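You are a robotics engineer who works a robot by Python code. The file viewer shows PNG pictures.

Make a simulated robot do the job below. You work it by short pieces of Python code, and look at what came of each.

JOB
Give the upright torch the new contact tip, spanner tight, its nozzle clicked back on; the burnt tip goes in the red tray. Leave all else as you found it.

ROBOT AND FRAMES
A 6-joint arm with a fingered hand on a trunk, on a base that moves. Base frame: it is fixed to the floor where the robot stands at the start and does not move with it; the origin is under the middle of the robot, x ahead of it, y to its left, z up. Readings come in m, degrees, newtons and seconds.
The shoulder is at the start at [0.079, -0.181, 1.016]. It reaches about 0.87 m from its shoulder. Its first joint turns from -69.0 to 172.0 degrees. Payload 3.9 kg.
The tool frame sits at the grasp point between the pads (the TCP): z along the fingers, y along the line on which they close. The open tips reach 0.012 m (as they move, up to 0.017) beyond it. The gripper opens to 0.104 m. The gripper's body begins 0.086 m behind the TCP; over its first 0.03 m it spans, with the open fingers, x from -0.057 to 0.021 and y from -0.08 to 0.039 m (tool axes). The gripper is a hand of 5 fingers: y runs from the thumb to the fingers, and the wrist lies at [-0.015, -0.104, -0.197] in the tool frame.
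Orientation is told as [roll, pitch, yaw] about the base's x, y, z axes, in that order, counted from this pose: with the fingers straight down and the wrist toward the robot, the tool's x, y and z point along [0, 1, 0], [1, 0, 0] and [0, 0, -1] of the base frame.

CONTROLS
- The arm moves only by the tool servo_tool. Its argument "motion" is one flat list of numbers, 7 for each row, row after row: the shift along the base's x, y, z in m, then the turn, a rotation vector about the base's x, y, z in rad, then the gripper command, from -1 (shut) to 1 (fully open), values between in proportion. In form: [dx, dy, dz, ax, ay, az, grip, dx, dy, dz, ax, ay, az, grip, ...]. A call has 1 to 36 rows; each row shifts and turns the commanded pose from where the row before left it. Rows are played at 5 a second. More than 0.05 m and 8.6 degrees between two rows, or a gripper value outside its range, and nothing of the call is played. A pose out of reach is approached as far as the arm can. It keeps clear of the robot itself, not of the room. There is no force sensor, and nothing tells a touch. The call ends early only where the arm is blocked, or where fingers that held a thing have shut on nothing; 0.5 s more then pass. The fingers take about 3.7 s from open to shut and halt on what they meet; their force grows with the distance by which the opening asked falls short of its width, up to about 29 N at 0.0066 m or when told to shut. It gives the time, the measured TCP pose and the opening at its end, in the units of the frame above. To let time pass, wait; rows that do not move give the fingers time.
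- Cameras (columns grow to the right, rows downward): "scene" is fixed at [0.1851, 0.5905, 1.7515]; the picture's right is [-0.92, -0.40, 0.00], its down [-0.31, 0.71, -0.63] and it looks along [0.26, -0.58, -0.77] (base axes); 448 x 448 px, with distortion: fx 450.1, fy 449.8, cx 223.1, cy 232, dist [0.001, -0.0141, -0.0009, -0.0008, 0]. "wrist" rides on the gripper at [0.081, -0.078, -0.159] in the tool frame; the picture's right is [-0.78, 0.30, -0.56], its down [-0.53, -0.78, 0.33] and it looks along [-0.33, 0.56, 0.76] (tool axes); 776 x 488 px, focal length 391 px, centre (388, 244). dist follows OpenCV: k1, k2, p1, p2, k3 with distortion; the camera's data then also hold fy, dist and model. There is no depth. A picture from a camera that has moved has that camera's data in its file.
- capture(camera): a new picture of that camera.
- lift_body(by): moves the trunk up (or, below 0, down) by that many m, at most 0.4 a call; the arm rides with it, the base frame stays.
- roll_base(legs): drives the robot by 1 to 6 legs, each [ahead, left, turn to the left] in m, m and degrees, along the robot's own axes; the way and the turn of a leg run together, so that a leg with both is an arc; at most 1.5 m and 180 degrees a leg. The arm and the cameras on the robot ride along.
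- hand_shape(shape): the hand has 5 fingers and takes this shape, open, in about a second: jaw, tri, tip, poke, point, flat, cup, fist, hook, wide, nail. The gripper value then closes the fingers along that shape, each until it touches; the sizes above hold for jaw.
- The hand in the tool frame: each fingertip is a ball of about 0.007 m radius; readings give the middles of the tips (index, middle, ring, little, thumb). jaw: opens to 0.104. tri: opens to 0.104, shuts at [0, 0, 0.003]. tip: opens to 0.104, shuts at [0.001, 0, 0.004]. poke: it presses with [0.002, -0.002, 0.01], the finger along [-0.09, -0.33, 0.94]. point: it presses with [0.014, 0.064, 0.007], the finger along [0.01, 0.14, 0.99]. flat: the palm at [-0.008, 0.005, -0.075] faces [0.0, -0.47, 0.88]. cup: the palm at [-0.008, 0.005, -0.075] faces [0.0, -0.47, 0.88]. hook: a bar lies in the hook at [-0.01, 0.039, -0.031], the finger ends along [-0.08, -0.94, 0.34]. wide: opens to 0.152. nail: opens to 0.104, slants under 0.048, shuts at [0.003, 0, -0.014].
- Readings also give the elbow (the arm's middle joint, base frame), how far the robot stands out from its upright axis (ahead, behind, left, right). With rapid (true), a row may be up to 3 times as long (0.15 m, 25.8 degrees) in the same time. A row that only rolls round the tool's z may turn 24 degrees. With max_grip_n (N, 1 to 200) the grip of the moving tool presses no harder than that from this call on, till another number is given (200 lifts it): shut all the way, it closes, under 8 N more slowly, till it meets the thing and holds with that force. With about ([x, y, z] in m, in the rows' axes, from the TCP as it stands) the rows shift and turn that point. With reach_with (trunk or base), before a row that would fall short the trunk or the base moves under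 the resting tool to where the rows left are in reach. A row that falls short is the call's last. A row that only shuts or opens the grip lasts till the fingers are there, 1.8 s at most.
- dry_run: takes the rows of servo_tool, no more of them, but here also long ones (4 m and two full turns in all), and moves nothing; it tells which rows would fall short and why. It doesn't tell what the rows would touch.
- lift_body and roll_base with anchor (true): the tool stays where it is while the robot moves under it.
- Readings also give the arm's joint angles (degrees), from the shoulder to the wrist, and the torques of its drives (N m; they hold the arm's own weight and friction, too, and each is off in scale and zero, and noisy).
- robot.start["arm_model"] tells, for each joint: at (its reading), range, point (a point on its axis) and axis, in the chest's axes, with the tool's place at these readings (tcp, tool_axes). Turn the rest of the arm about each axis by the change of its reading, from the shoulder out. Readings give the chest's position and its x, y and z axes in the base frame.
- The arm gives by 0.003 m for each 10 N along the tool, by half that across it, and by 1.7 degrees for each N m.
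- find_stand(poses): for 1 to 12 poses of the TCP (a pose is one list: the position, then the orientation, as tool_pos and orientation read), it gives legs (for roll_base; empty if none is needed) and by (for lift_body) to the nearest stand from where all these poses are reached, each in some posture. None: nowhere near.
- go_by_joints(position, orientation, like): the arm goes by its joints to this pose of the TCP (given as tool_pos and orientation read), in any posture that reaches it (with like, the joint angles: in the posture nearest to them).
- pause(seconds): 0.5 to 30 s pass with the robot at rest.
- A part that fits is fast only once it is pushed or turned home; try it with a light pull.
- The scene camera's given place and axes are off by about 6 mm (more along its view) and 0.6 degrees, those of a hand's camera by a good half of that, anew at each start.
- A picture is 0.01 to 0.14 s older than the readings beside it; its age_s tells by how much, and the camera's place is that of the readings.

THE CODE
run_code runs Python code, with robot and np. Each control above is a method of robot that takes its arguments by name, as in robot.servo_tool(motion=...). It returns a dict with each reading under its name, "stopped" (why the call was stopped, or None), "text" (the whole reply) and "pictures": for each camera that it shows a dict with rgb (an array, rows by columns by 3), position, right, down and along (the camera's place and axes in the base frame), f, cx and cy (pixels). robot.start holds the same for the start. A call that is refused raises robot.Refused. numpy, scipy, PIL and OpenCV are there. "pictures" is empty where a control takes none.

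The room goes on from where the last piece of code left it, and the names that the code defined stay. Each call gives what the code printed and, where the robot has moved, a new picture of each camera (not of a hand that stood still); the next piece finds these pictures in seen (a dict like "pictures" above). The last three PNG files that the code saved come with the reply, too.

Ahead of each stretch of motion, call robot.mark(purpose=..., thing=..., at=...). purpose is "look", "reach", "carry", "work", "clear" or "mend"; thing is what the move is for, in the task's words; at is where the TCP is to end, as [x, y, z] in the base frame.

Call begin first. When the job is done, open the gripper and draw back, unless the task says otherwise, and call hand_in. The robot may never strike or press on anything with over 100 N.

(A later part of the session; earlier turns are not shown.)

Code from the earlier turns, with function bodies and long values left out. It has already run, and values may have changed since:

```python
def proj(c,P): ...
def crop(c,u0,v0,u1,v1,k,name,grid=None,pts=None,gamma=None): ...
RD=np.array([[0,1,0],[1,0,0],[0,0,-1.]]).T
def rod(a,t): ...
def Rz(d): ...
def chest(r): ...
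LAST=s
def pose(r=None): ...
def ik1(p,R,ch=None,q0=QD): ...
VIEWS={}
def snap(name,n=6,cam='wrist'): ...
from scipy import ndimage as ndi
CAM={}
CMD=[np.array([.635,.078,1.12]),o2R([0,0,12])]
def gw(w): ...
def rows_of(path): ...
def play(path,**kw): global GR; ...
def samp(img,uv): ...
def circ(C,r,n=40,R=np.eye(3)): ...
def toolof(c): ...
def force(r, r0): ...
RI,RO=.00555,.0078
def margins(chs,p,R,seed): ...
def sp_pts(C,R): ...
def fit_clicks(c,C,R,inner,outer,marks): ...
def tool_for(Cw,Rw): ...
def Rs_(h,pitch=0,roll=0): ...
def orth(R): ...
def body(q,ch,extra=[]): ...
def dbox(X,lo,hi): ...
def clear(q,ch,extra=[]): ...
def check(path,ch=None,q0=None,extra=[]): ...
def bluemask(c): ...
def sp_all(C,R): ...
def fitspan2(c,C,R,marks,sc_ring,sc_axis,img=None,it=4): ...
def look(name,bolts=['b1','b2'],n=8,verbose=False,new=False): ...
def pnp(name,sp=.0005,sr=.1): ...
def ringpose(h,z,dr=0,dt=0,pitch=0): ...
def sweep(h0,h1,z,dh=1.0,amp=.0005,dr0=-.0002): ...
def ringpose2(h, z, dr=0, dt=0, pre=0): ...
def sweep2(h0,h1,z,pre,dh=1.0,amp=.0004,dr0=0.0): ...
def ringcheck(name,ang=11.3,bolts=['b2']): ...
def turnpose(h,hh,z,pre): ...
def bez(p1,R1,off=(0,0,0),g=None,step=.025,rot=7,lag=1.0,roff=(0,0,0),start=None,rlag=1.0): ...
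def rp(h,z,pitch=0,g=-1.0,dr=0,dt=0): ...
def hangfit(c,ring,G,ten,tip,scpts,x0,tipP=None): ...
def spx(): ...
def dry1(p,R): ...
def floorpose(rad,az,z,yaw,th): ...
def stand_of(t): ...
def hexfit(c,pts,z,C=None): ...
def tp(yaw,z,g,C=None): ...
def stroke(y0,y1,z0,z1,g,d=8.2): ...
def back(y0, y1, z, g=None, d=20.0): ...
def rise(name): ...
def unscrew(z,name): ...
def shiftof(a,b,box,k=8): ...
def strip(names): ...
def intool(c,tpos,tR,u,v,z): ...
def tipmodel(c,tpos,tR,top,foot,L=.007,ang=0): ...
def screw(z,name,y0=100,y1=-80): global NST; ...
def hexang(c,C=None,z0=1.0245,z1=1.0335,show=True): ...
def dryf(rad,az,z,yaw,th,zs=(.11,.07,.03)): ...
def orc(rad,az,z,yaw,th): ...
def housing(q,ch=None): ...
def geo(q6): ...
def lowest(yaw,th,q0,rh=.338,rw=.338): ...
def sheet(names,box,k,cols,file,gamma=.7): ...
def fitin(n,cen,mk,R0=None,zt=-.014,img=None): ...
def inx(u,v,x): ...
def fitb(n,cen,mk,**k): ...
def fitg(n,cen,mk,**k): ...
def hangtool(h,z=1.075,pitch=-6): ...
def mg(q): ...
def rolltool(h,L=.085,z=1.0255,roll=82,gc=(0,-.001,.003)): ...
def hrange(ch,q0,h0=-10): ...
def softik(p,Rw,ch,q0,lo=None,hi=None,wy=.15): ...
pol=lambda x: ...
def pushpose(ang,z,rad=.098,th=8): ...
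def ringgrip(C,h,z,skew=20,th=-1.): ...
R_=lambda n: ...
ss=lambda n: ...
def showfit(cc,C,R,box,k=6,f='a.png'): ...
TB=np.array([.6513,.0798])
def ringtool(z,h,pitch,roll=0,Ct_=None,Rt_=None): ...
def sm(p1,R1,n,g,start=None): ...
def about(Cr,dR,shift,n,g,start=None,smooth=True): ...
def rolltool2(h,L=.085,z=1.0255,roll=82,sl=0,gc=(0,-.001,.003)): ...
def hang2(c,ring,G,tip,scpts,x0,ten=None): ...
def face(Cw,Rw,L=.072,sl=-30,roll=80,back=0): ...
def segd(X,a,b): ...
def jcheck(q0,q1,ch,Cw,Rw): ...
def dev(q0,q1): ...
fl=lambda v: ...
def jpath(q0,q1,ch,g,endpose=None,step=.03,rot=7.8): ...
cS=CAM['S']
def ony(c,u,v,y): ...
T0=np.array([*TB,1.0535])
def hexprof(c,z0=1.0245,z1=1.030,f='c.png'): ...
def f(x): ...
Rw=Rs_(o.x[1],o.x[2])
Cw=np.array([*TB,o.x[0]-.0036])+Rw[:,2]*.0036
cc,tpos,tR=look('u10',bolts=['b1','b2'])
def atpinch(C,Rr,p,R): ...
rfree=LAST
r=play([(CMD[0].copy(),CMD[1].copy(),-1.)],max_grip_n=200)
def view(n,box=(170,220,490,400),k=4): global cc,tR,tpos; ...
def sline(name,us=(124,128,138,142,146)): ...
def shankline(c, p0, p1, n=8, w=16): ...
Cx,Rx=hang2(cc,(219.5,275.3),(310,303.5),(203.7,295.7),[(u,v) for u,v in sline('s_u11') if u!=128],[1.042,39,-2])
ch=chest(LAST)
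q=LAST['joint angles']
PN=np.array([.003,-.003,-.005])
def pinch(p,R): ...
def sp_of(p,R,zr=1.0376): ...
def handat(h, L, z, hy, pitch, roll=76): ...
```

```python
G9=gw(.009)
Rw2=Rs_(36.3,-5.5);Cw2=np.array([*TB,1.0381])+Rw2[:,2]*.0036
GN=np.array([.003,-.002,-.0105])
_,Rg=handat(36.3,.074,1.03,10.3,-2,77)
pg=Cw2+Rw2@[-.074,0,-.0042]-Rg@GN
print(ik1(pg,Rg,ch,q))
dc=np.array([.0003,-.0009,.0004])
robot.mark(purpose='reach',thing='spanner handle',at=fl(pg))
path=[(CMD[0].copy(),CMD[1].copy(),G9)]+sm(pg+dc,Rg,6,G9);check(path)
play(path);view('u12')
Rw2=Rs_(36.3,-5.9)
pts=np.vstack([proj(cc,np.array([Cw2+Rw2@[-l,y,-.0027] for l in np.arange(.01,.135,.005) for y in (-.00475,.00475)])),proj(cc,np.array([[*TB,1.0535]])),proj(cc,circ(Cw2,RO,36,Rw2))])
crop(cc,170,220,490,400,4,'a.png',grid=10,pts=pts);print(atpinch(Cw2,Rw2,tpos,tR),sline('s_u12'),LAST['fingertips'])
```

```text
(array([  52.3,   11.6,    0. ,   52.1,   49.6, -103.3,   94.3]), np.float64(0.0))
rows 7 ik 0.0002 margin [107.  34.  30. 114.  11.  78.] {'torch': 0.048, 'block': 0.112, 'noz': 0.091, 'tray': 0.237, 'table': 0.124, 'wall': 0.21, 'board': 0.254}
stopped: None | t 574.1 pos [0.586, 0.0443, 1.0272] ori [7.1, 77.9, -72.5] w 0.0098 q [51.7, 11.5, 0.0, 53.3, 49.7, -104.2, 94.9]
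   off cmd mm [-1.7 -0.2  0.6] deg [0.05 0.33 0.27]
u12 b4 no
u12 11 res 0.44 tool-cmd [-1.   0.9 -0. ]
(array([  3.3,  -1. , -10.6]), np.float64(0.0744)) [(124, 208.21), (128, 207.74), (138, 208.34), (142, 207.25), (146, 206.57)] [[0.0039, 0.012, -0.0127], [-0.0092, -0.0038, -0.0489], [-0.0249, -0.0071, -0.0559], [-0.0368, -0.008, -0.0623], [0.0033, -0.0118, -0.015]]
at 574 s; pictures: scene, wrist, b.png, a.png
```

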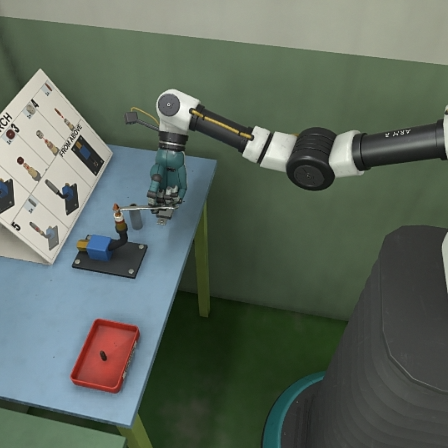

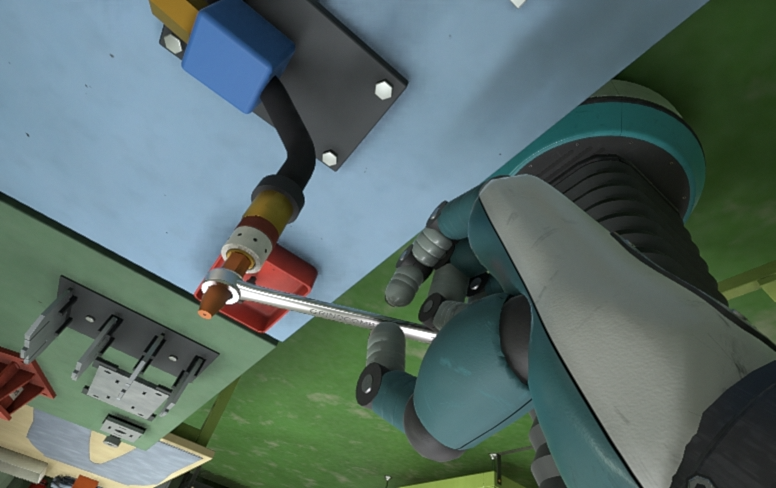

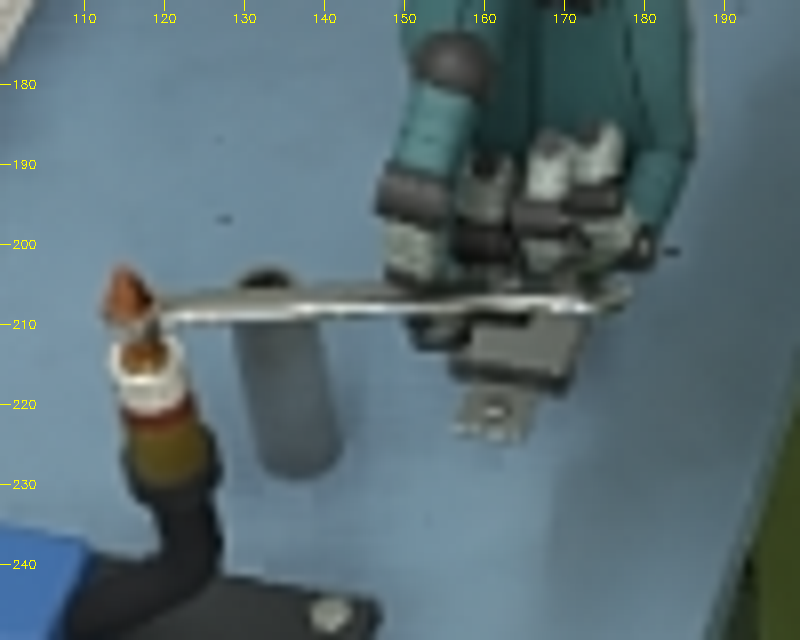

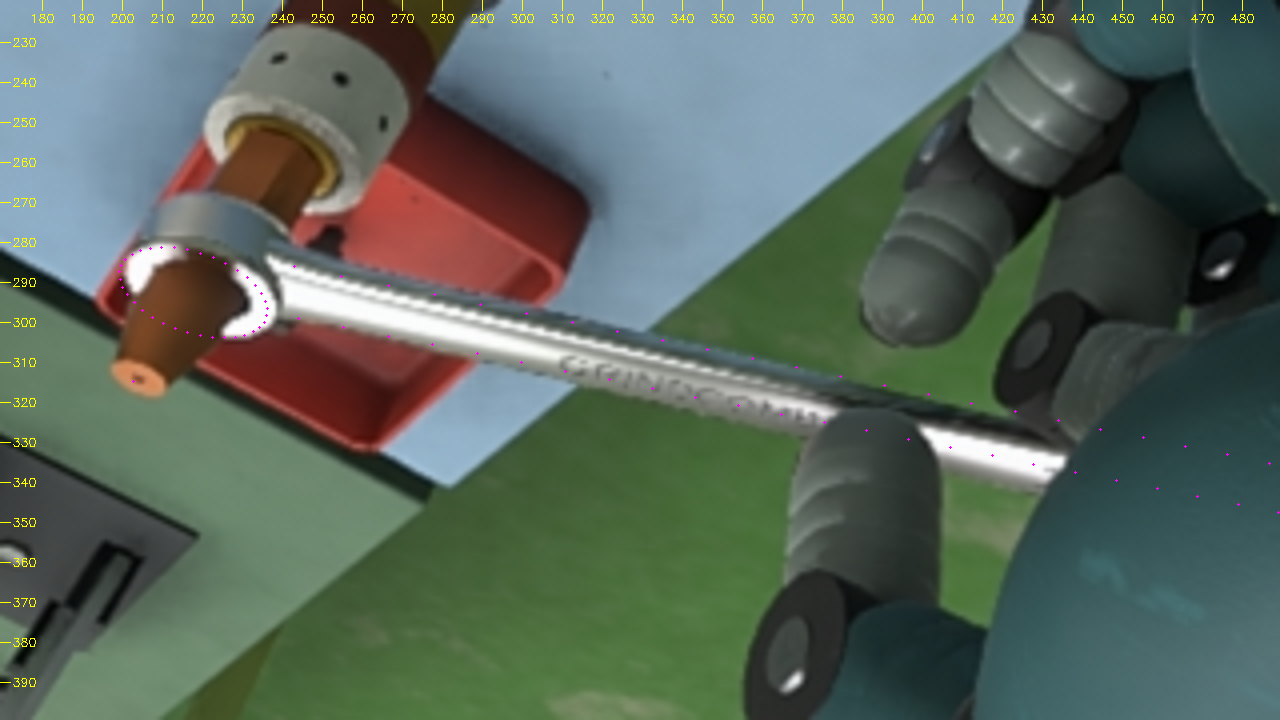

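```python
def sil(c,C,R,Ls=(.02,.03,.04,.05,.06)):
    # both silhouette edges of the shank by colour (steel is grey, the background coloured); returns mid points
    im=c['flt'];out=[]
    for l in Ls:
        a=proj(c,C+R@[-l,0,-.0042]);b=proj(c,C+R@[-l-.002,0,-.0042]);t=(b-a)/np.linalg.norm(b-a);n=np.array([-t[1],t[0]])
        S=np.arange(-22,22.1,.25);pr=np.array([[samp(im[...,k],a+n*s_+np.outer(np.arange(-4,5),t)).mean() for k in range(3)] for s_ in S])
        g=np.linalg.norm(np.gradient(pr,axis=0),axis=1)
        pk=[(S[i],g[i]) for i in range(1,len(S)-1) if g[i]>g[i-1] and g[i]>=g[i+1] and g[i]>2.2]
        out.append((l,[(float(s_),round(float(v))) for s_,v in pk]))
    return out
for n,h,p_ in [('u10',39,-5.9),('u11',36,-3),('u12',34,-5.9)]:
    R_=Rs_(h,p_);print(n,h,p_,proj(CAM[n],T0));[print('  ',x) for x in sil(CAM[n],np.array([*TB,1.0381])+R_[:,2]*.0036,R_)]
for h,p_ in [(39,-5.9),(38,-5.9),(39,-4.9)]:
    R_=Rs_(h,p_);print(h,p_,proj(CAM['u12'],Cw+R_@[-.06,0,-.0042]),proj(cS,Cw+R_@[-.06,0,-.0042]),proj(cS,Cw+R_@[-.115,0,-.0042]))
sheet(['s7','s10','s_u11','s_u12'],(105,190,190,220),12,1,'a.png',gamma=1)
```

```text
u10 39 -5.9 [204.7113 296.898 ]
   (0.02, [(-16.25, 6), (-8.25, 6), (-7.25, 9), (-5.25, 6), (-3.25, 36), (-1.25, 27), (1.75, 14), (4.75, 16), (8.0, 8), (9.25, 3), (10.25, 4), (11.5, 4), (13.0, 4), (14.25, 4), (15.75, 3)])
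   (0.03, [(-8.5, 13), (-6.25, 5), (-3.5, 36), (-1.75, 27), (1.25, 7), (4.5, 9), (8.75, 16), (11.5, 4), (13.0, 5), (14.25, 4), (15.75, 5), (17.25, 7), (18.5, 5), (19.75, 4)])
   (0.04, [(-12.75, 3), (-11.5, 4), (-10.0, 4), (-8.25, 10), (-6.25, 3), (-3.75, 33), (-2.25, 24), (0.0, 10), (2.5, 7), (4.0, 15), (8.0, 10)])
   (0.05, [(-9.25, 6), (-6.5, 3), (-4.0, 23), (-2.5, 11), (-0.75, 18), (1.5, 13), (4.0, 13), (7.5, 9)])
   (0.06, [(-9.0, 6), (-7.0, 4), (-5.25, 9), (-4.25, 8), (-1.75, 30), (0.75, 12), (2.0, 6), (4.25, 18), (7.25, 12), (21.25, 3)])
u11 36 -3 [203.0124 296.4339]
   (0.02, [(-20.0, 7), (-7.25, 9), (-5.0, 8), (-2.75, 35), (-1.0, 10), (0.0, 13), (3.5, 19), (7.75, 9), (9.0, 3), (10.25, 4), (11.5, 4), (13.0, 4), (14.5, 3)])
   (0.03, [(-7.75, 12), (-5.25, 6), (-3.0, 36), (-1.25, 16), (0.0, 16), (2.25, 17), (8.0, 7), (10.0, 4), (11.25, 4), (12.75, 5), (14.25, 5), (15.75, 4), (17.0, 3)])
   (0.04, [(-19.25, 4), (-17.75, 4), (-16.25, 3), (-14.75, 4), (-13.0, 4), (-11.75, 5), (-8.5, 5), (-5.5, 5), (-3.25, 34), (-1.75, 21), (-0.25, 8), (1.75, 13), (3.75, 3), (7.75, 9)])
   (0.05, [(-8.75, 6), (-6.0, 7), (-3.75, 28), (-2.25, 15), (-0.75, 15), (1.25, 17), (7.0, 10)])
   (0.06, [(-9.0, 6), (-6.5, 6), (-3.75, 19), (-1.5, 30), (1.25, 28), (4.5, 4), (7.5, 6), (11.0, 2)])
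u12 34 -5.9 [202.7083 314.8299]
   (0.02, [(-7.5, 8), (-5.75, 5), (-2.5, 34), (-0.75, 16), (0.75, 15), (6.0, 21), (8.25, 17), (18.5, 5)])
   (0.03, [(-7.75, 8), (-4.75, 5), (-2.25, 36), (-0.5, 21), (1.25, 19), (5.5, 20), (8.5, 10), (9.75, 3), (11.0, 4), (12.5, 4), (13.75, 4), (16.0, 2)])
   (0.04, [(-7.0, 17), (-4.75, 3), (-2.0, 35), (-0.5, 24), (1.75, 16), (3.25, 6), (5.5, 15), (9.5, 11), (11.75, 6), (13.0, 5), (14.25, 5), (15.5, 6), (16.75, 5), (18.0, 5), (19.0, 4), (20.5, 2)])
   (0.05, [(-18.25, 2), (-17.0, 3), (-15.75, 4), (-14.5, 5), (-13.25, 4), (-12.0, 4), (-10.75, 4), (-9.5, 5), (-7.0, 6), (-4.5, 7), (-1.75, 31), (-0.5, 23), (1.75, 9), (4.0, 7), (5.5, 3), (6.25, 3), (9.25, 14)])
   (0.06, [(-6.75, 9), (-4.5, 6), (-1.75, 18), (-0.25, 10), (1.5, 12), (3.5, 13), (5.0, 5), (6.5, 6), (9.5, 8)])
39 -5.9 [357.0845 308.7763] [144.2343 205.4007] [169.2546 202.3599]
38 -5.9 [356.8021 310.0984] [144.3073 205.7379] [169.4239 202.9958]
39 -4.9 [356.8916 310.7272] [144.2509 205.0595] [169.293 201.714]
at 574 s; pictures: a.png
```

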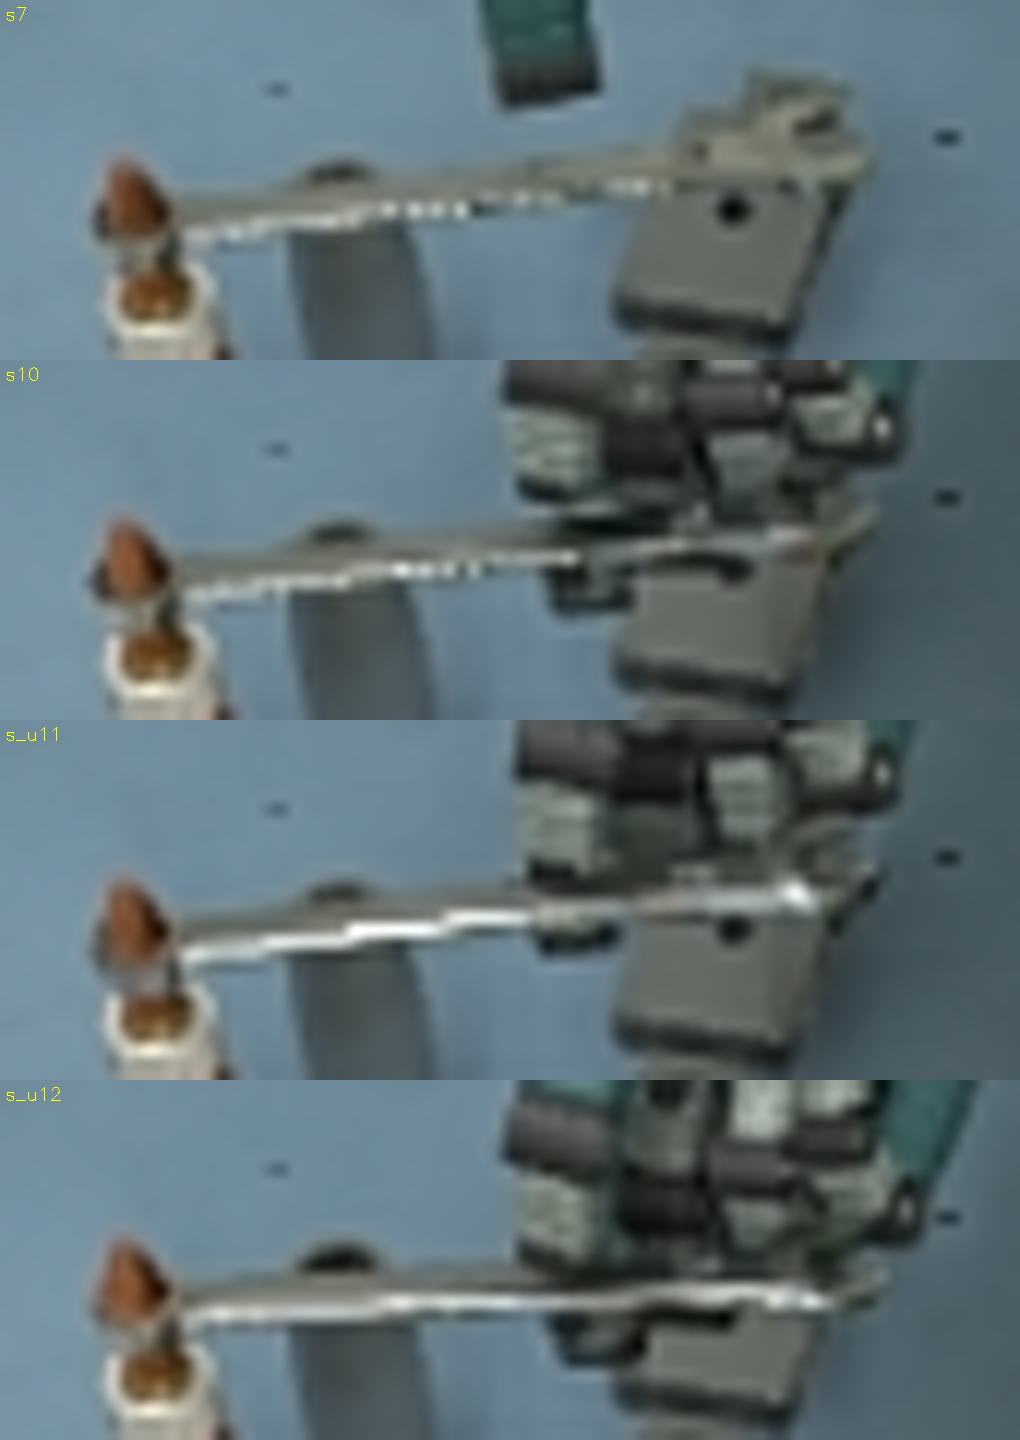

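```python
Rw2=Rs_(33.1,-5.1);Cw2=np.array([*TB,1.0381])+Rw2[:,2]*.0036;print(atpinch(Cw2,Rw2,tpos,tR))
_,Rg=handat(33.1,.074,1.03,8.5,-2,77)
pg=Cw2+Rw2@[-.076,0,-.0042]-Rg@np.array([.003,-.0015,-.0105])
path=sm(pg+CMD[0]-tpos,Rg,4,G9);check(path)
play(path);view('u13')
print(proj(cc,T0),atpinch(Cw2,Rw2,tpos,tR));[print('  ',x) for x in sil(cc,Cw2,Rw2,(.02,.05,.06))]
sheet(['s_u12','s_u13'],(105,190,190,220),12,1,'b.png',gamma=1)
```

```text
(array([ 3.2, -3.1, -6.5]), np.float64(0.0725))
rows 4 ik 0.0001 margin [116.  35.  51. 114.  11.  74.] {'torch': 0.048, 'block': 0.114, 'noz': 0.096, 'tray': 0.235, 'table': 0.124, 'wall': 0.217, 'board': 0.267}
stopped: None | t 575.3 pos [0.5824, 0.0472, 1.0261] ori [7.8, 77.9, -73.2] w 0.0097 q [49.2, 11.6, 0.0, 58.2, 50.5, -104.4, 98.0]
   off cmd mm [-2.2  0.2 -0.9] deg [0.14 0.21 0.69]
u13 b4 no
u13 12 res 0.45 tool-cmd [-1.8  0.9 -0.3]
[197.4638 309.4333] (array([  3.2,  -1.6, -10.9]), np.float64(0.0765))
   (0.02, [(-6.25, 8), (-3.75, 7), (-1.0, 34), (1.0, 9), (2.25, 8), (7.75, 21), (10.0, 16), (19.0, 5)])
   (0.05, [(-3.5, 15), (1.5, 33), (3.0, 23), (5.0, 18), (7.25, 15), (12.5, 17)])
   (0.06, [(-3.0, 8), (-0.25, 5), (2.25, 28), (3.5, 16), (5.5, 10), (7.5, 10), (10.25, 6), (13.75, 11)])
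at 575 s; pictures: scene, wrist, a.png, b.png
```

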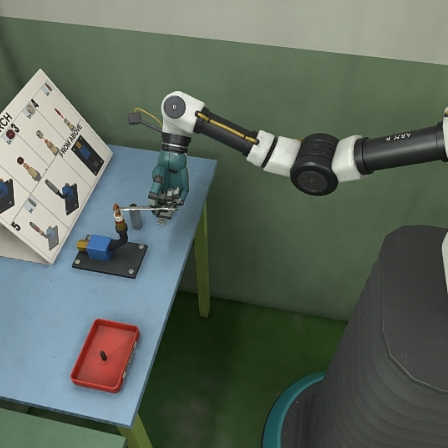

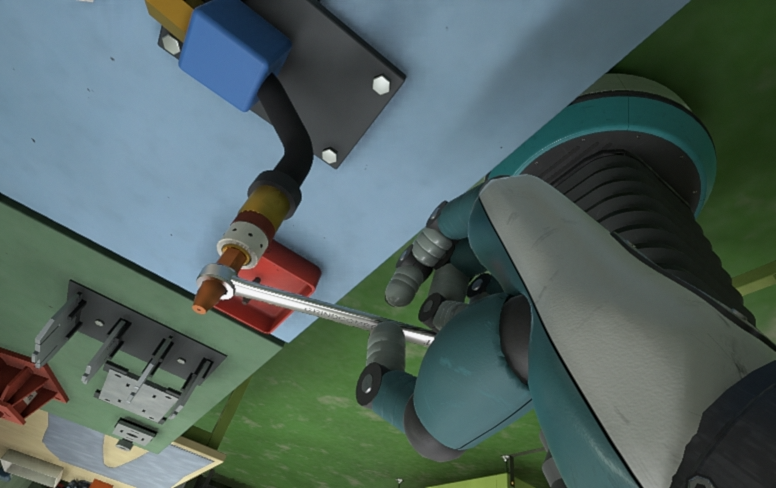

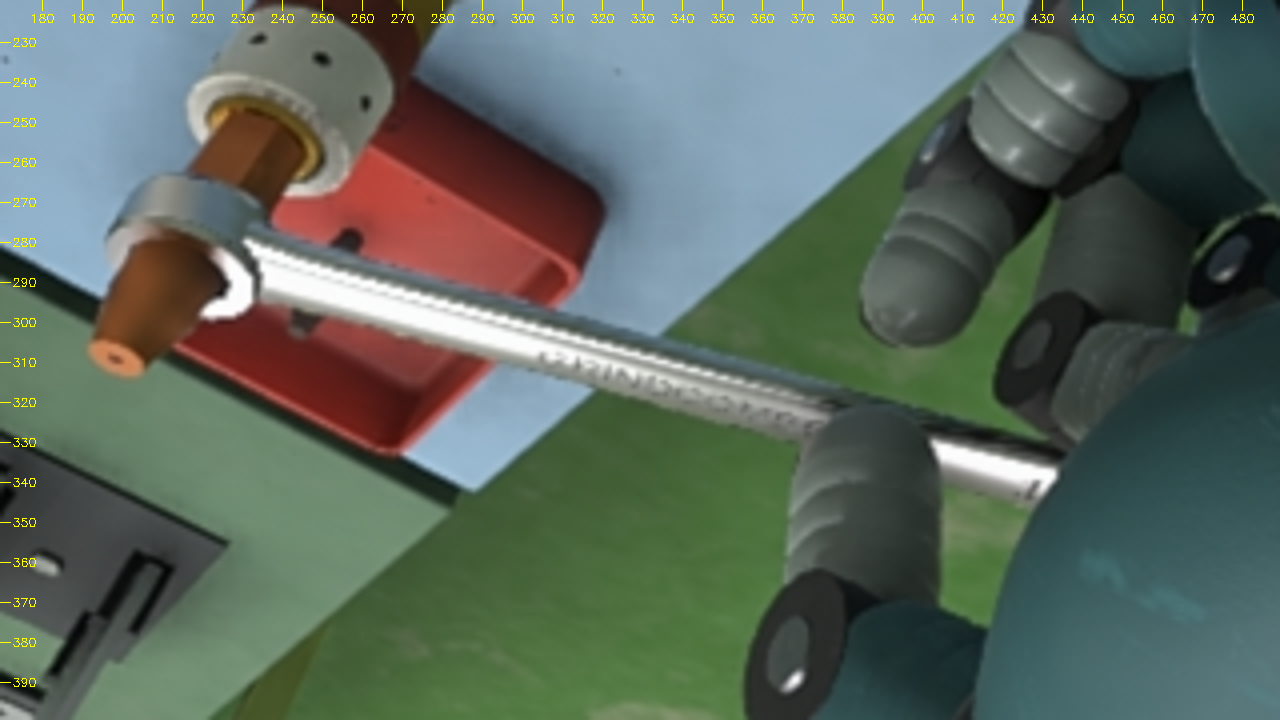

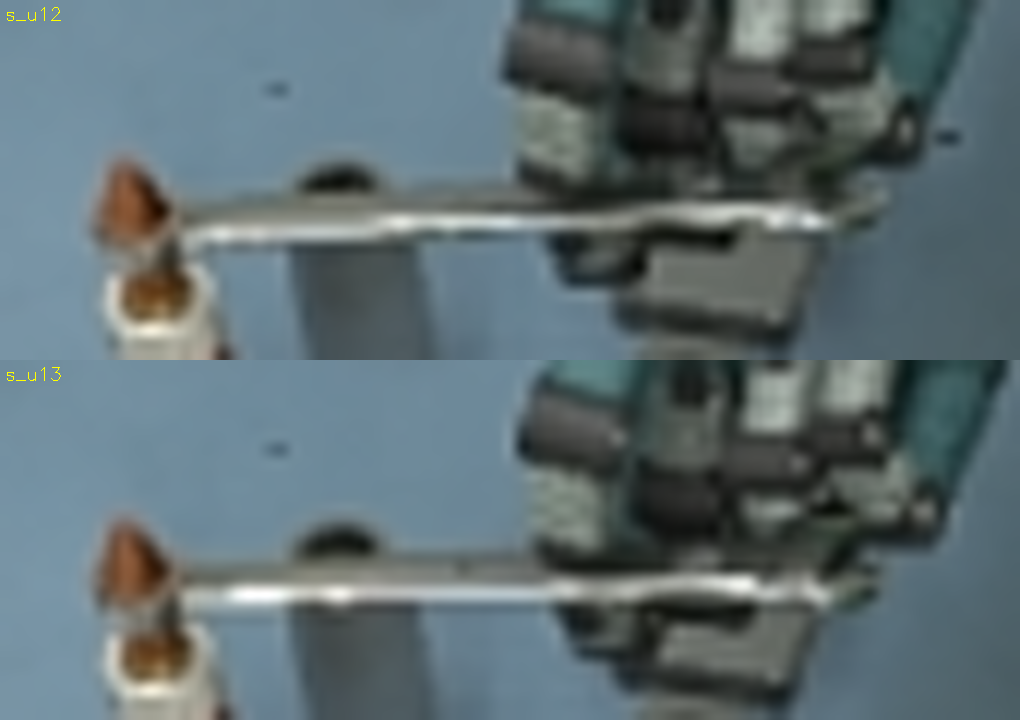

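```python
Rw2=Rs_(30,-5.7);Cw2=np.array([*TB,1.0381])+Rw2[:,2]*.0036
_,Rg=handat(30,.074,1.03,18.5,-2,77)
pg=Cw2+Rw2@[-.074,0,-.0042]-Rg@np.array([.003,-.0015,-.011])
path=sm(pg+CMD[0]-tpos,Rg,5,G9);check(path)
play(path);view('u14')
print(proj(cc,T0),atpinch(Cw2,Rw2,tpos,tR));[print('  ',x) for x in sil(cc,Cw2,Rw2,(.02,.05,.06))]
sheet(['s_u13','s_u14'],(105,190,190,220),12,1,'b.png',gamma=1)
```

```text
rows 5 ik 0.0001 margin [109.  33.  35. 114.  11.  76.] {'torch': 0.048, 'block': 0.109, 'noz': 0.096, 'tray': 0.231, 'table': 0.124, 'wall': 0.22, 'board': 0.252}
stopped: None | t 576.6 pos [0.5831, 0.0528, 1.0274] ori [7.4, 77.4, -63.8] w 0.0097 q [59.7, 9.8, 0.0, 38.6, 45.8, -104.7, 83.2]
   off cmd mm [-0.3  1.8  1. ] deg [-0.02  0.36  0.49]
u14 b4 no
u14 9 res 0.38 tool-cmd [-0.8  1.7  0.6]
[208.8872 290.3686] (array([  3.3,  -0.8, -10.9]), np.float64(0.0724))
   (0.02, [(-15.0, 8), (-12.25, 7), (-9.5, 11), (-8.25, 5), (-6.25, 3), (-3.75, 37), (-1.75, 25), (1.25, 15), (4.5, 16), (7.75, 5), (9.5, 6), (11.5, 2), (12.75, 2)])
   (0.05, [(-10.5, 7), (-7.75, 4), (-6.0, 6), (-4.75, 9), (-2.5, 27), (1.0, 14), (3.0, 12), (7.25, 6)])
   (0.06, [(-11.0, 6), (-9.5, 2), (-7.0, 9), (-3.5, 36), (-0.25, 8), (2.75, 22), (6.0, 6)])
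at 577 s; pictures: scene, wrist, a.png, b.png
```

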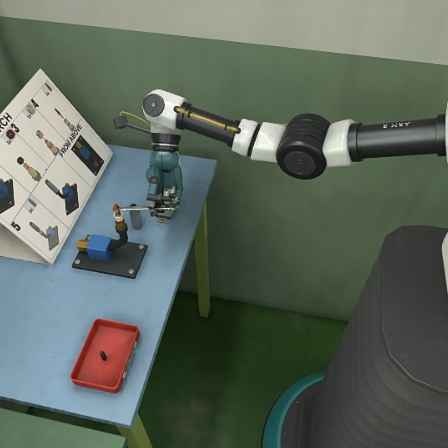

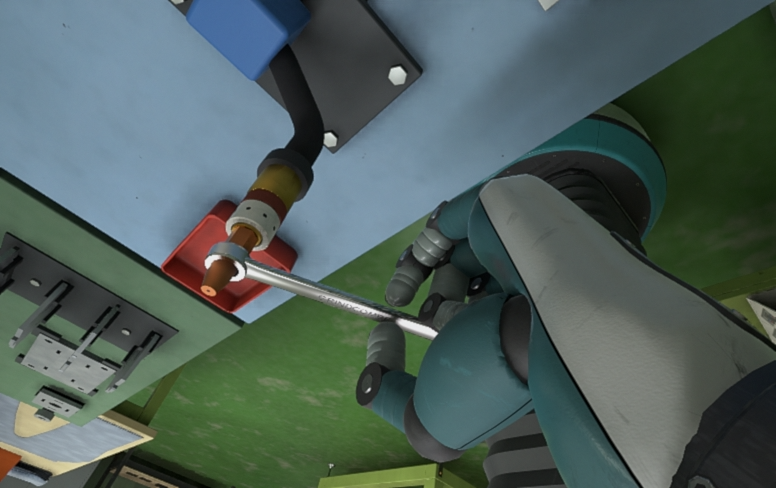

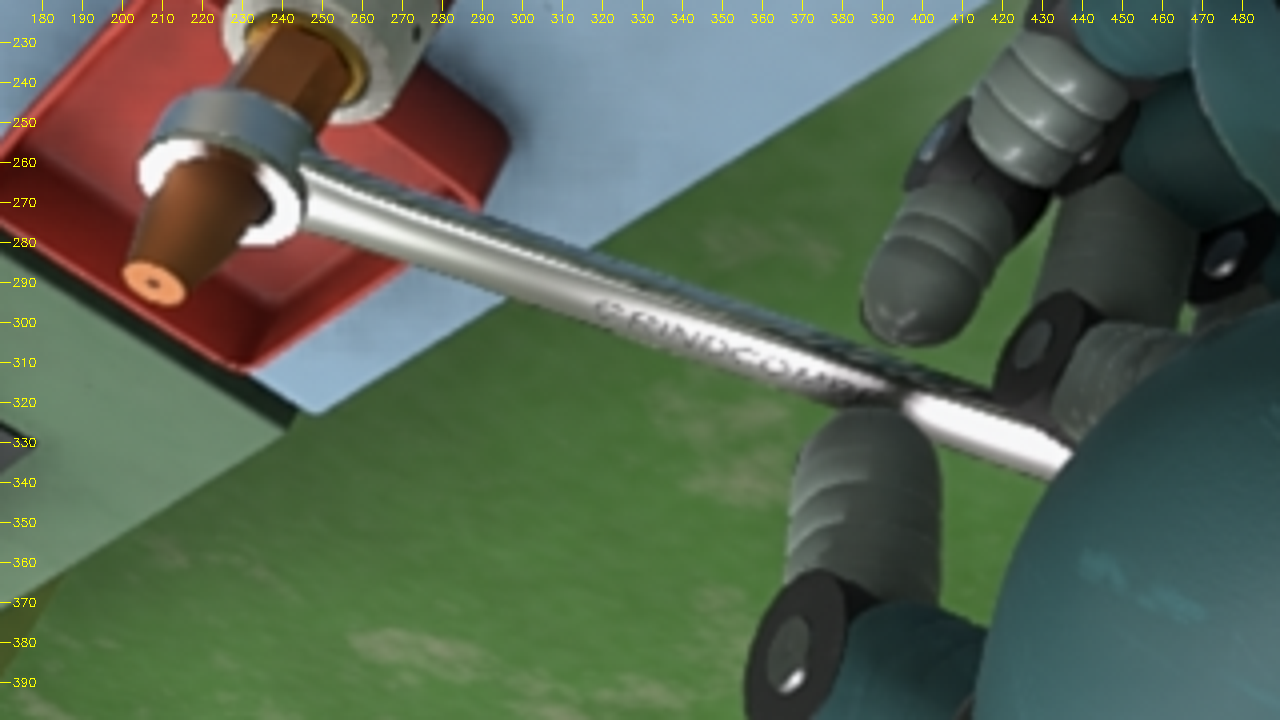

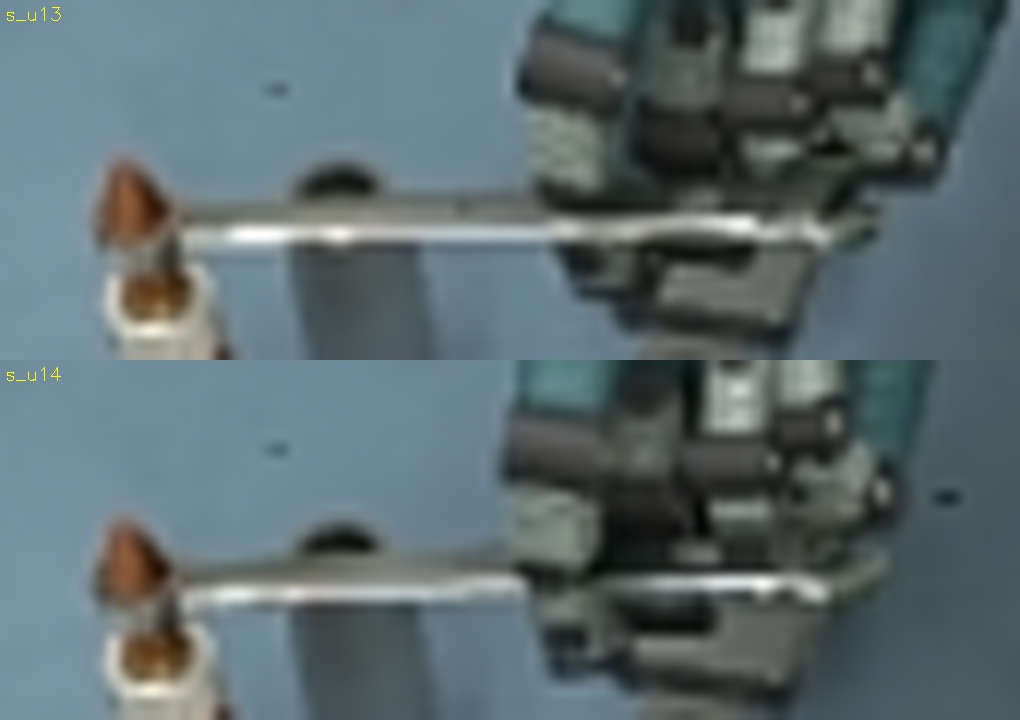

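```python
rfree=LAST
p1=CMD[0]-.0018*Rz(20)[:,1]-[0,0,.001]
r=play([(p1,CMD[1].copy(),G9),(p1,CMD[1].copy(),-1.)]);print(force(r,rfree),LAST['fingertips'])
view('u15')
Rw2=Rs_(32,-4.5);Cw2=np.array([*TB,1.0381])+Rw2[:,2]*.0036
print(proj(cc,T0),atpinch(Cw2,Rw2,tpos,tR));[print('  ',x) for x in sil(cc,Cw2,Rw2,(.02,.05,.06))]
sheet(['s_u14','s_u15'],(105,190,190,220),12,1,'b.png',gamma=1)
```

```text
stopped: None | t 578.1 pos [0.5832, 0.0482, 1.0256] ori [8.1, 77.4, -63.1] w 0.0 q [60.1, 10.0, 0.0, 37.5, 45.7, -104.3, 82.5]
   off cmd mm [-0.8 -1.1  0.2] deg [0.05 0.23 0.5 ]
[0.8 1.5 0.8] [[0.0032, 0.004, -0.0151], [-0.0096, -0.0034, -0.0534], [-0.0252, -0.0068, -0.0619], [-0.0355, -0.0086, -0.0672], [0.0019, -0.0092, -0.0163]]
u15 b4 no
u15 9 res 0.41 tool-cmd [-0.7  1.3  0.7]
[206.3602 293.3638] (array([  3.2,  -3.1, -11.9]), np.float64(0.0728))
   (0.02, [(-17.0, 8), (-13.75, 6), (-11.25, 11), (-8.5, 6), (-5.5, 36), (-3.75, 22), (-2.0, 18), (1.0, 17), (5.5, 5), (7.0, 6), (9.25, 2), (10.25, 3), (11.5, 2)])
   (0.05, [(-13.25, 9), (-11.0, 5), (-8.0, 14), (-5.5, 31), (-2.25, 26), (0.25, 3), (1.75, 3), (3.75, 9)])
   (0.06, [(-14.0, 7), (-11.75, 5), (-9.5, 8), (-6.75, 33), (-3.25, 22), (1.5, 3), (3.25, 5), (9.0, 2)])
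at 578 s; pictures: scene, wrist, a.png, b.png
```

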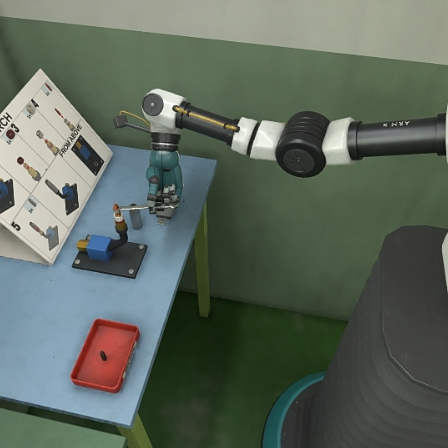

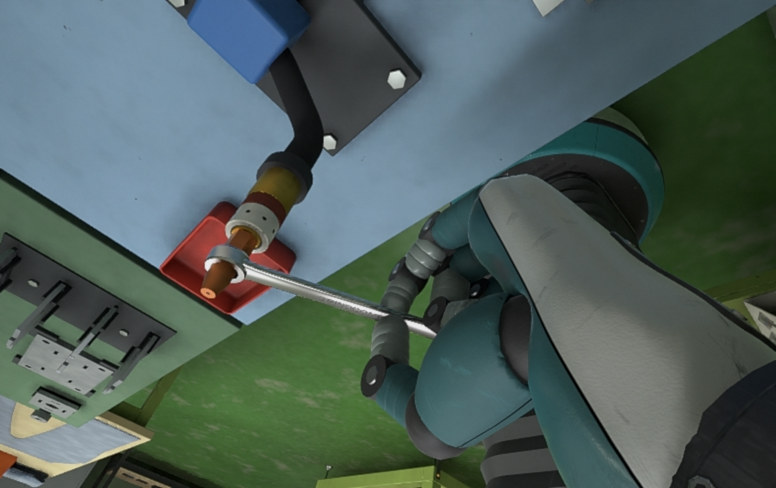

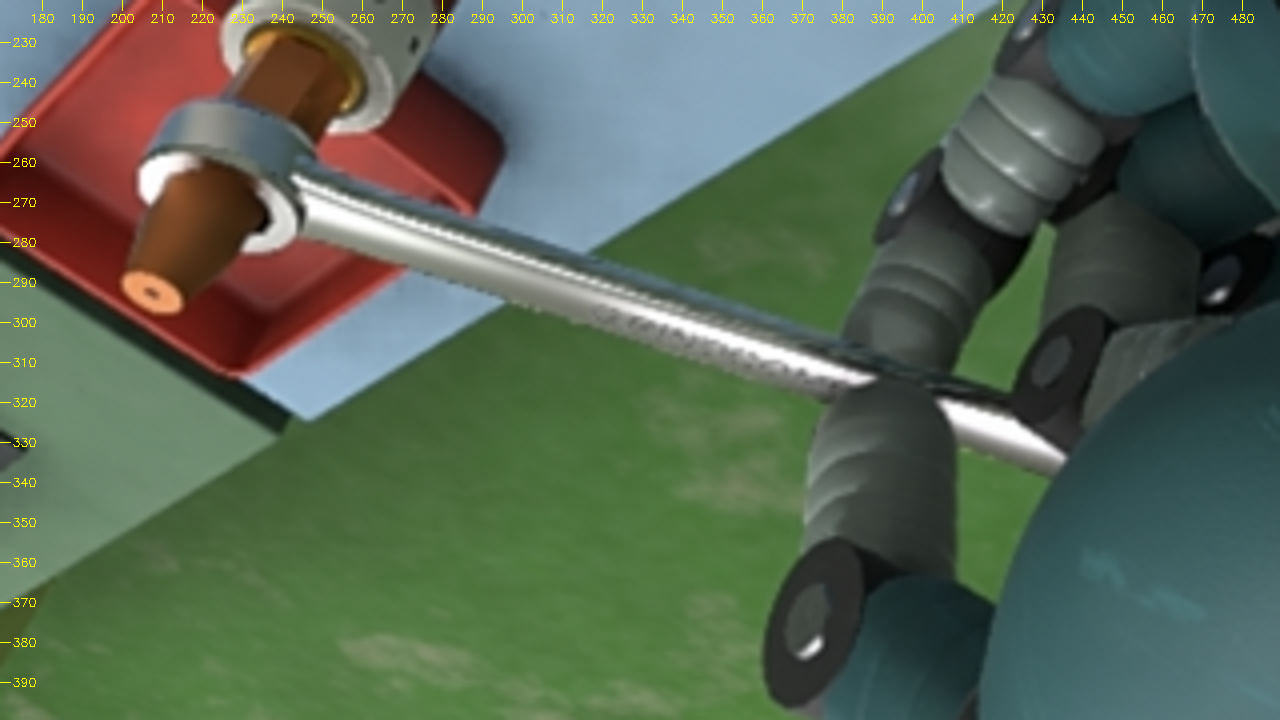

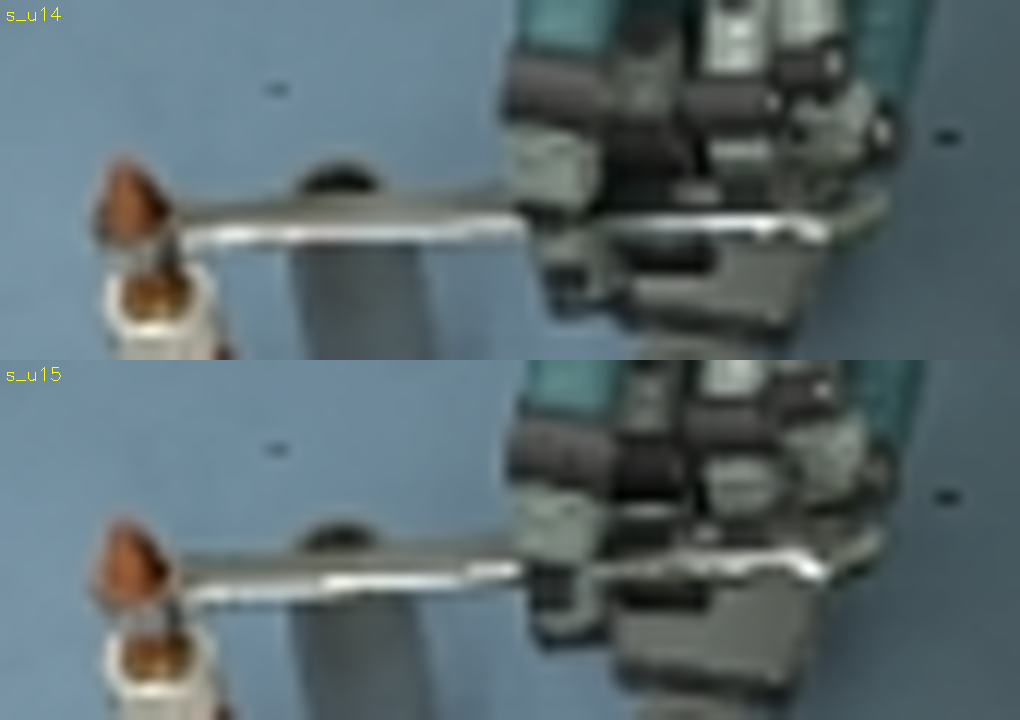

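```python
PN=np.array([.003,-.0025,-.0155])
print(sp_of(tpos,tR),sp_of(*CMD),sp_of(*pose()))
h0,_,L0,z0=sp_of(tpos,tR);DC=CMD[0]-tpos
def harc(a,b,n,g=-1.,fr=None):
    out=[]
    for t in (np.arange(1,n+1)/n if fr is None else fr):
        p,R=handat(*(np.array(a)+(np.array(b)-np.array(a))*t));out.append((p+DC,R,g))
    return out
S0=[h0,L0,z0,18.5,-2,77];S1=[14.5,L0,1.035,6,4,77];S2=[7.5,L0,1.034,0,4,77]
print(harc(S0,S0,1)[0][0]-CMD[0])
path=harc(S0,S1,8)+harc(S1,S2,7);check(path)
tx=robot.dry_run(motion=rows_of(path))['text'];print(tx[:80])
robot.mark(purpose='work',thing='spanner ring onto the hexagon of the new contact tip',at=fl(path[-1][0]))
r0=LAST
if tx.startswith('every'):
    r=play(path);print(force(r,r0),LAST['fingertips']);view('u16');print(sp_of(tpos,tR))
```

```text
(np.float64(34.7), np.float64(-4.3), np.float64(0.0737), np.float64(1.032)) (np.float64(35.9), np.float64(-4.8), np.float64(0.0741), np.float64(1.0314)) (np.float64(36.2), np.float64(-4.7), np.float64(0.0752), np.float64(1.0315))
[ 0.0001  0.0001 -0.    ]
rows 15 ik 0.0003 margin [111.  31.  39. 116.   9.  58.] {'torch': 0.047, 'block': 0.111, 'noz': 0.098, 'tray': 0.207, 'table': 0.123, 'wall': 0.225, 'board': 0.254}
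every row is in reach
fingertips at the last pose, as now bent (base frame): [[0
stopped: None | t 581.6 pos [0.5755, 0.0787, 1.028] ori [-16.9, 75.7, -106.3] w 0.0003 q [44.8, 7.5, 0.0, 68.1, 46.6, -105.2, 114.2]
   off cmd mm [ 0.  -4.6  0.5] deg [-0.18  0.15  0.14]
[  3.2 -11.7   1.8] [[0.0045, 0.0046, -0.0161], [-0.0098, -0.002, -0.0589], [-0.0253, -0.0042, -0.0663], [-0.0372, -0.0049, -0.0714], [0.0025, -0.0076, -0.0167]]
u16 b4 no
u16 11 res 0.3 tool-cmd [ 0.5 -4.3  0.3]
(np.float64(12.0), np.float64(-3.1), np.float64(0.0735), np.float64(1.0337))
at 582 s; pictures: scene, wrist, a.png, b.png
```

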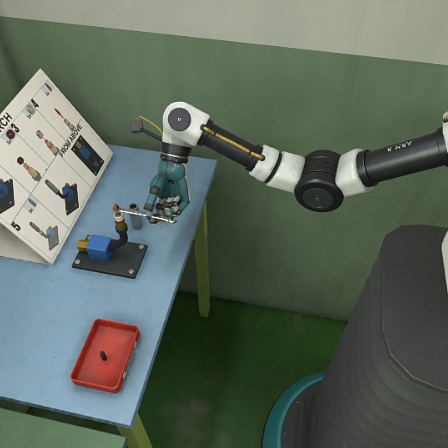

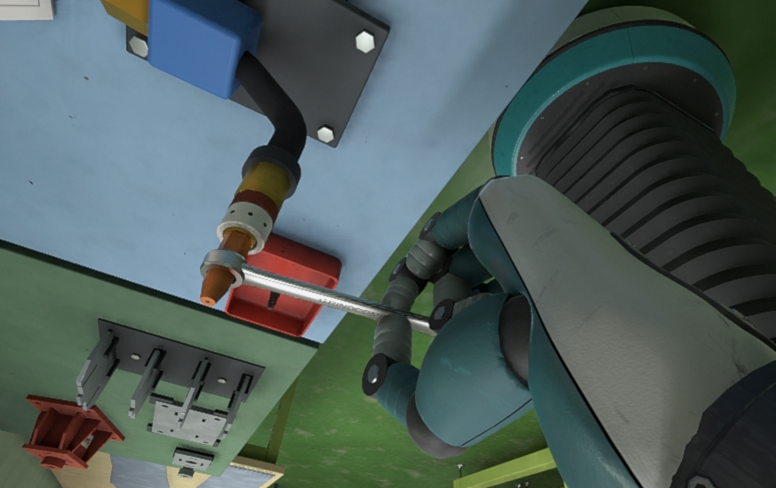

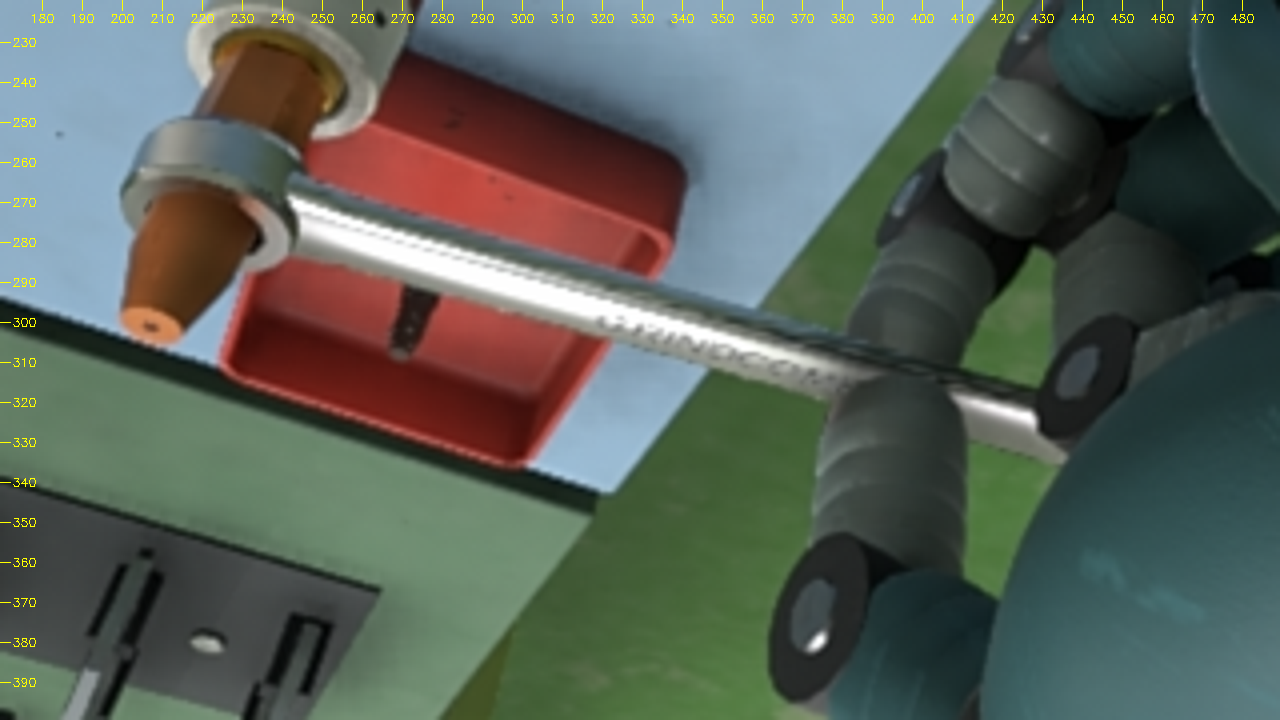

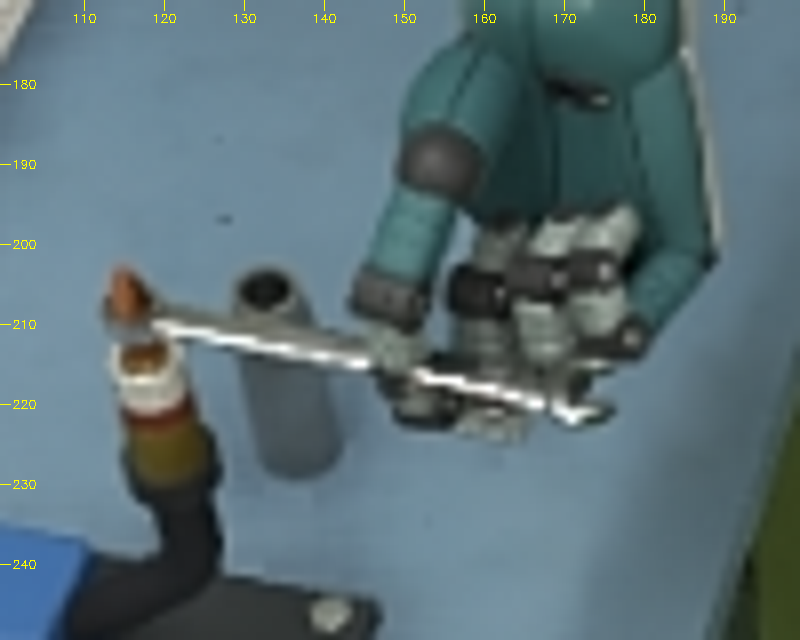

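```python
def fixc(c,uv):
    c2=dict(c);d=np.array(uv)-proj(c,T0);c2['cx']+=d[0];c2['cy']+=d[1];return c2
def tipuv(c):
    # centre of the bright top face of the tip
    u,v=proj(c,T0);im=c['flt'];u0,v0=int(u)-14,int(v)-14;w=im[v0:v0+29,u0:u0+29]
    m=(w[...,0]>205)&(w[...,0]-w[...,2]>70);lab,n=ndi.label(m);k=np.argmax(np.bincount(lab.ravel())[1:])+1;m=ndi.binary_fill_holes(lab==k)
    y,x=np.nonzero(m);return np.array([x.mean()+u0,y.mean()+v0])
for n in ['u9','u10','u12','u14','u15','u16']:
    print(n,tipuv(CAM[n]).round(1),end=' ');hexprof(fixc(CAM[n],tipuv(CAM[n])))
c16=fixc(cc,tipuv(cc))
for z in [1.038,1.04,1.042]: print(z,proj(c16,np.array([*TB,z])))
crop(cc,180,210,280,315,10,'a.png',grid=10,gamma=.75)
print(r0['joint torques'],r['joint torques'])
```

```text
u9 [178.4 322.2] view dir -76.0 [(np.float64(-7.48), np.float64(13.9)), (np.float64(-6.27), np.float64(20.6)), (np.float64(-5.13), np.float64(6.9)), (np.float64(-4.32), np.float64(8.1)), (np.float64(-3.31), np.float64(40.3)), (np.float64(1.23), np.float64(12.9)), (np.float64(6.44), np.float64(32.4)), (np.float64(7.48), np.float64(5.1))]
u10 [205.1 297. ] view dir -69.6 [(np.float64(-6.87), np.float64(12.4)), (np.float64(-5.21), np.float64(46.0)), (np.float64(-1.05), np.float64(13.9)), (np.float64(4.54), np.float64(28.8)), (np.float64(5.99), np.float64(6.8)), (np.float64(6.56), np.float64(7.2))]
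u12 [204.9 313.8] view dir -76.2 [(np.float64(-6.64), np.float64(9.2)), (np.float64(-5.81), np.float64(9.9)), (np.float64(-4.83), np.float64(46.9)), (np.float64(-0.33), np.float64(13.4)), (np.float64(5.0), np.float64(40.8)), (np.float64(6.02), np.float64(7.8)), (np.float64(7.29), np.float64(5.2))]
u14 [207.9 290.3] view dir -69.4 [(np.float64(-7.0), np.float64(8.8)), (np.float64(-5.45), np.float64(54.0)), (np.float64(-1.51), np.float64(12.1)), (np.float64(4.11), np.float64(27.9)), (np.float64(5.29), np.float64(28.6)), (np.float64(5.92), np.float64(5.2)), (np.float64(6.55), np.float64(8.0))]
u15 [207.4 292.8] view dir -69.4 [(np.float64(-6.87), np.float64(9.7)), (np.float64(-6.16), np.float64(6.9)), (np.float64(-5.29), np.float64(55.8)), (np.float64(-1.43), np.float64(12.0)), (np.float64(4.18), np.float64(27.2)), (np.float64(5.28), np.float64(28.4)), (np.float64(6.01), np.float64(6.7)), (np.float64(6.59), np.float64(11.9)), (np.float64(7.58), np.float64(13.0))]
u16 [207.6 299.9] view dir -84.4 [(np.float64(-6.8), np.float64(17.6)), (np.float64(-5.33), np.float64(38.4)), (np.float64(-3.7), np.float64(3.3)), (np.float64(-1.6), np.float64(6.2)), (np.float64(4.06), np.float64(26.0)), (np.float64(5.44), np.float64(28.1)), (np.float64(6.58), np.float64(20.2))]
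1.038 [224.2275 267.2893]
1.04 [222.2141 271.2295]
1.042 [220.163  275.2433]
[18.71, 2.82, -0.15, 5.95, -0.28, -0.28, 0.09] [16.67, -4.43, -0.05, 5.68, 1.9, -0.38, -0.22]
at 582 s; pictures: a.png
```

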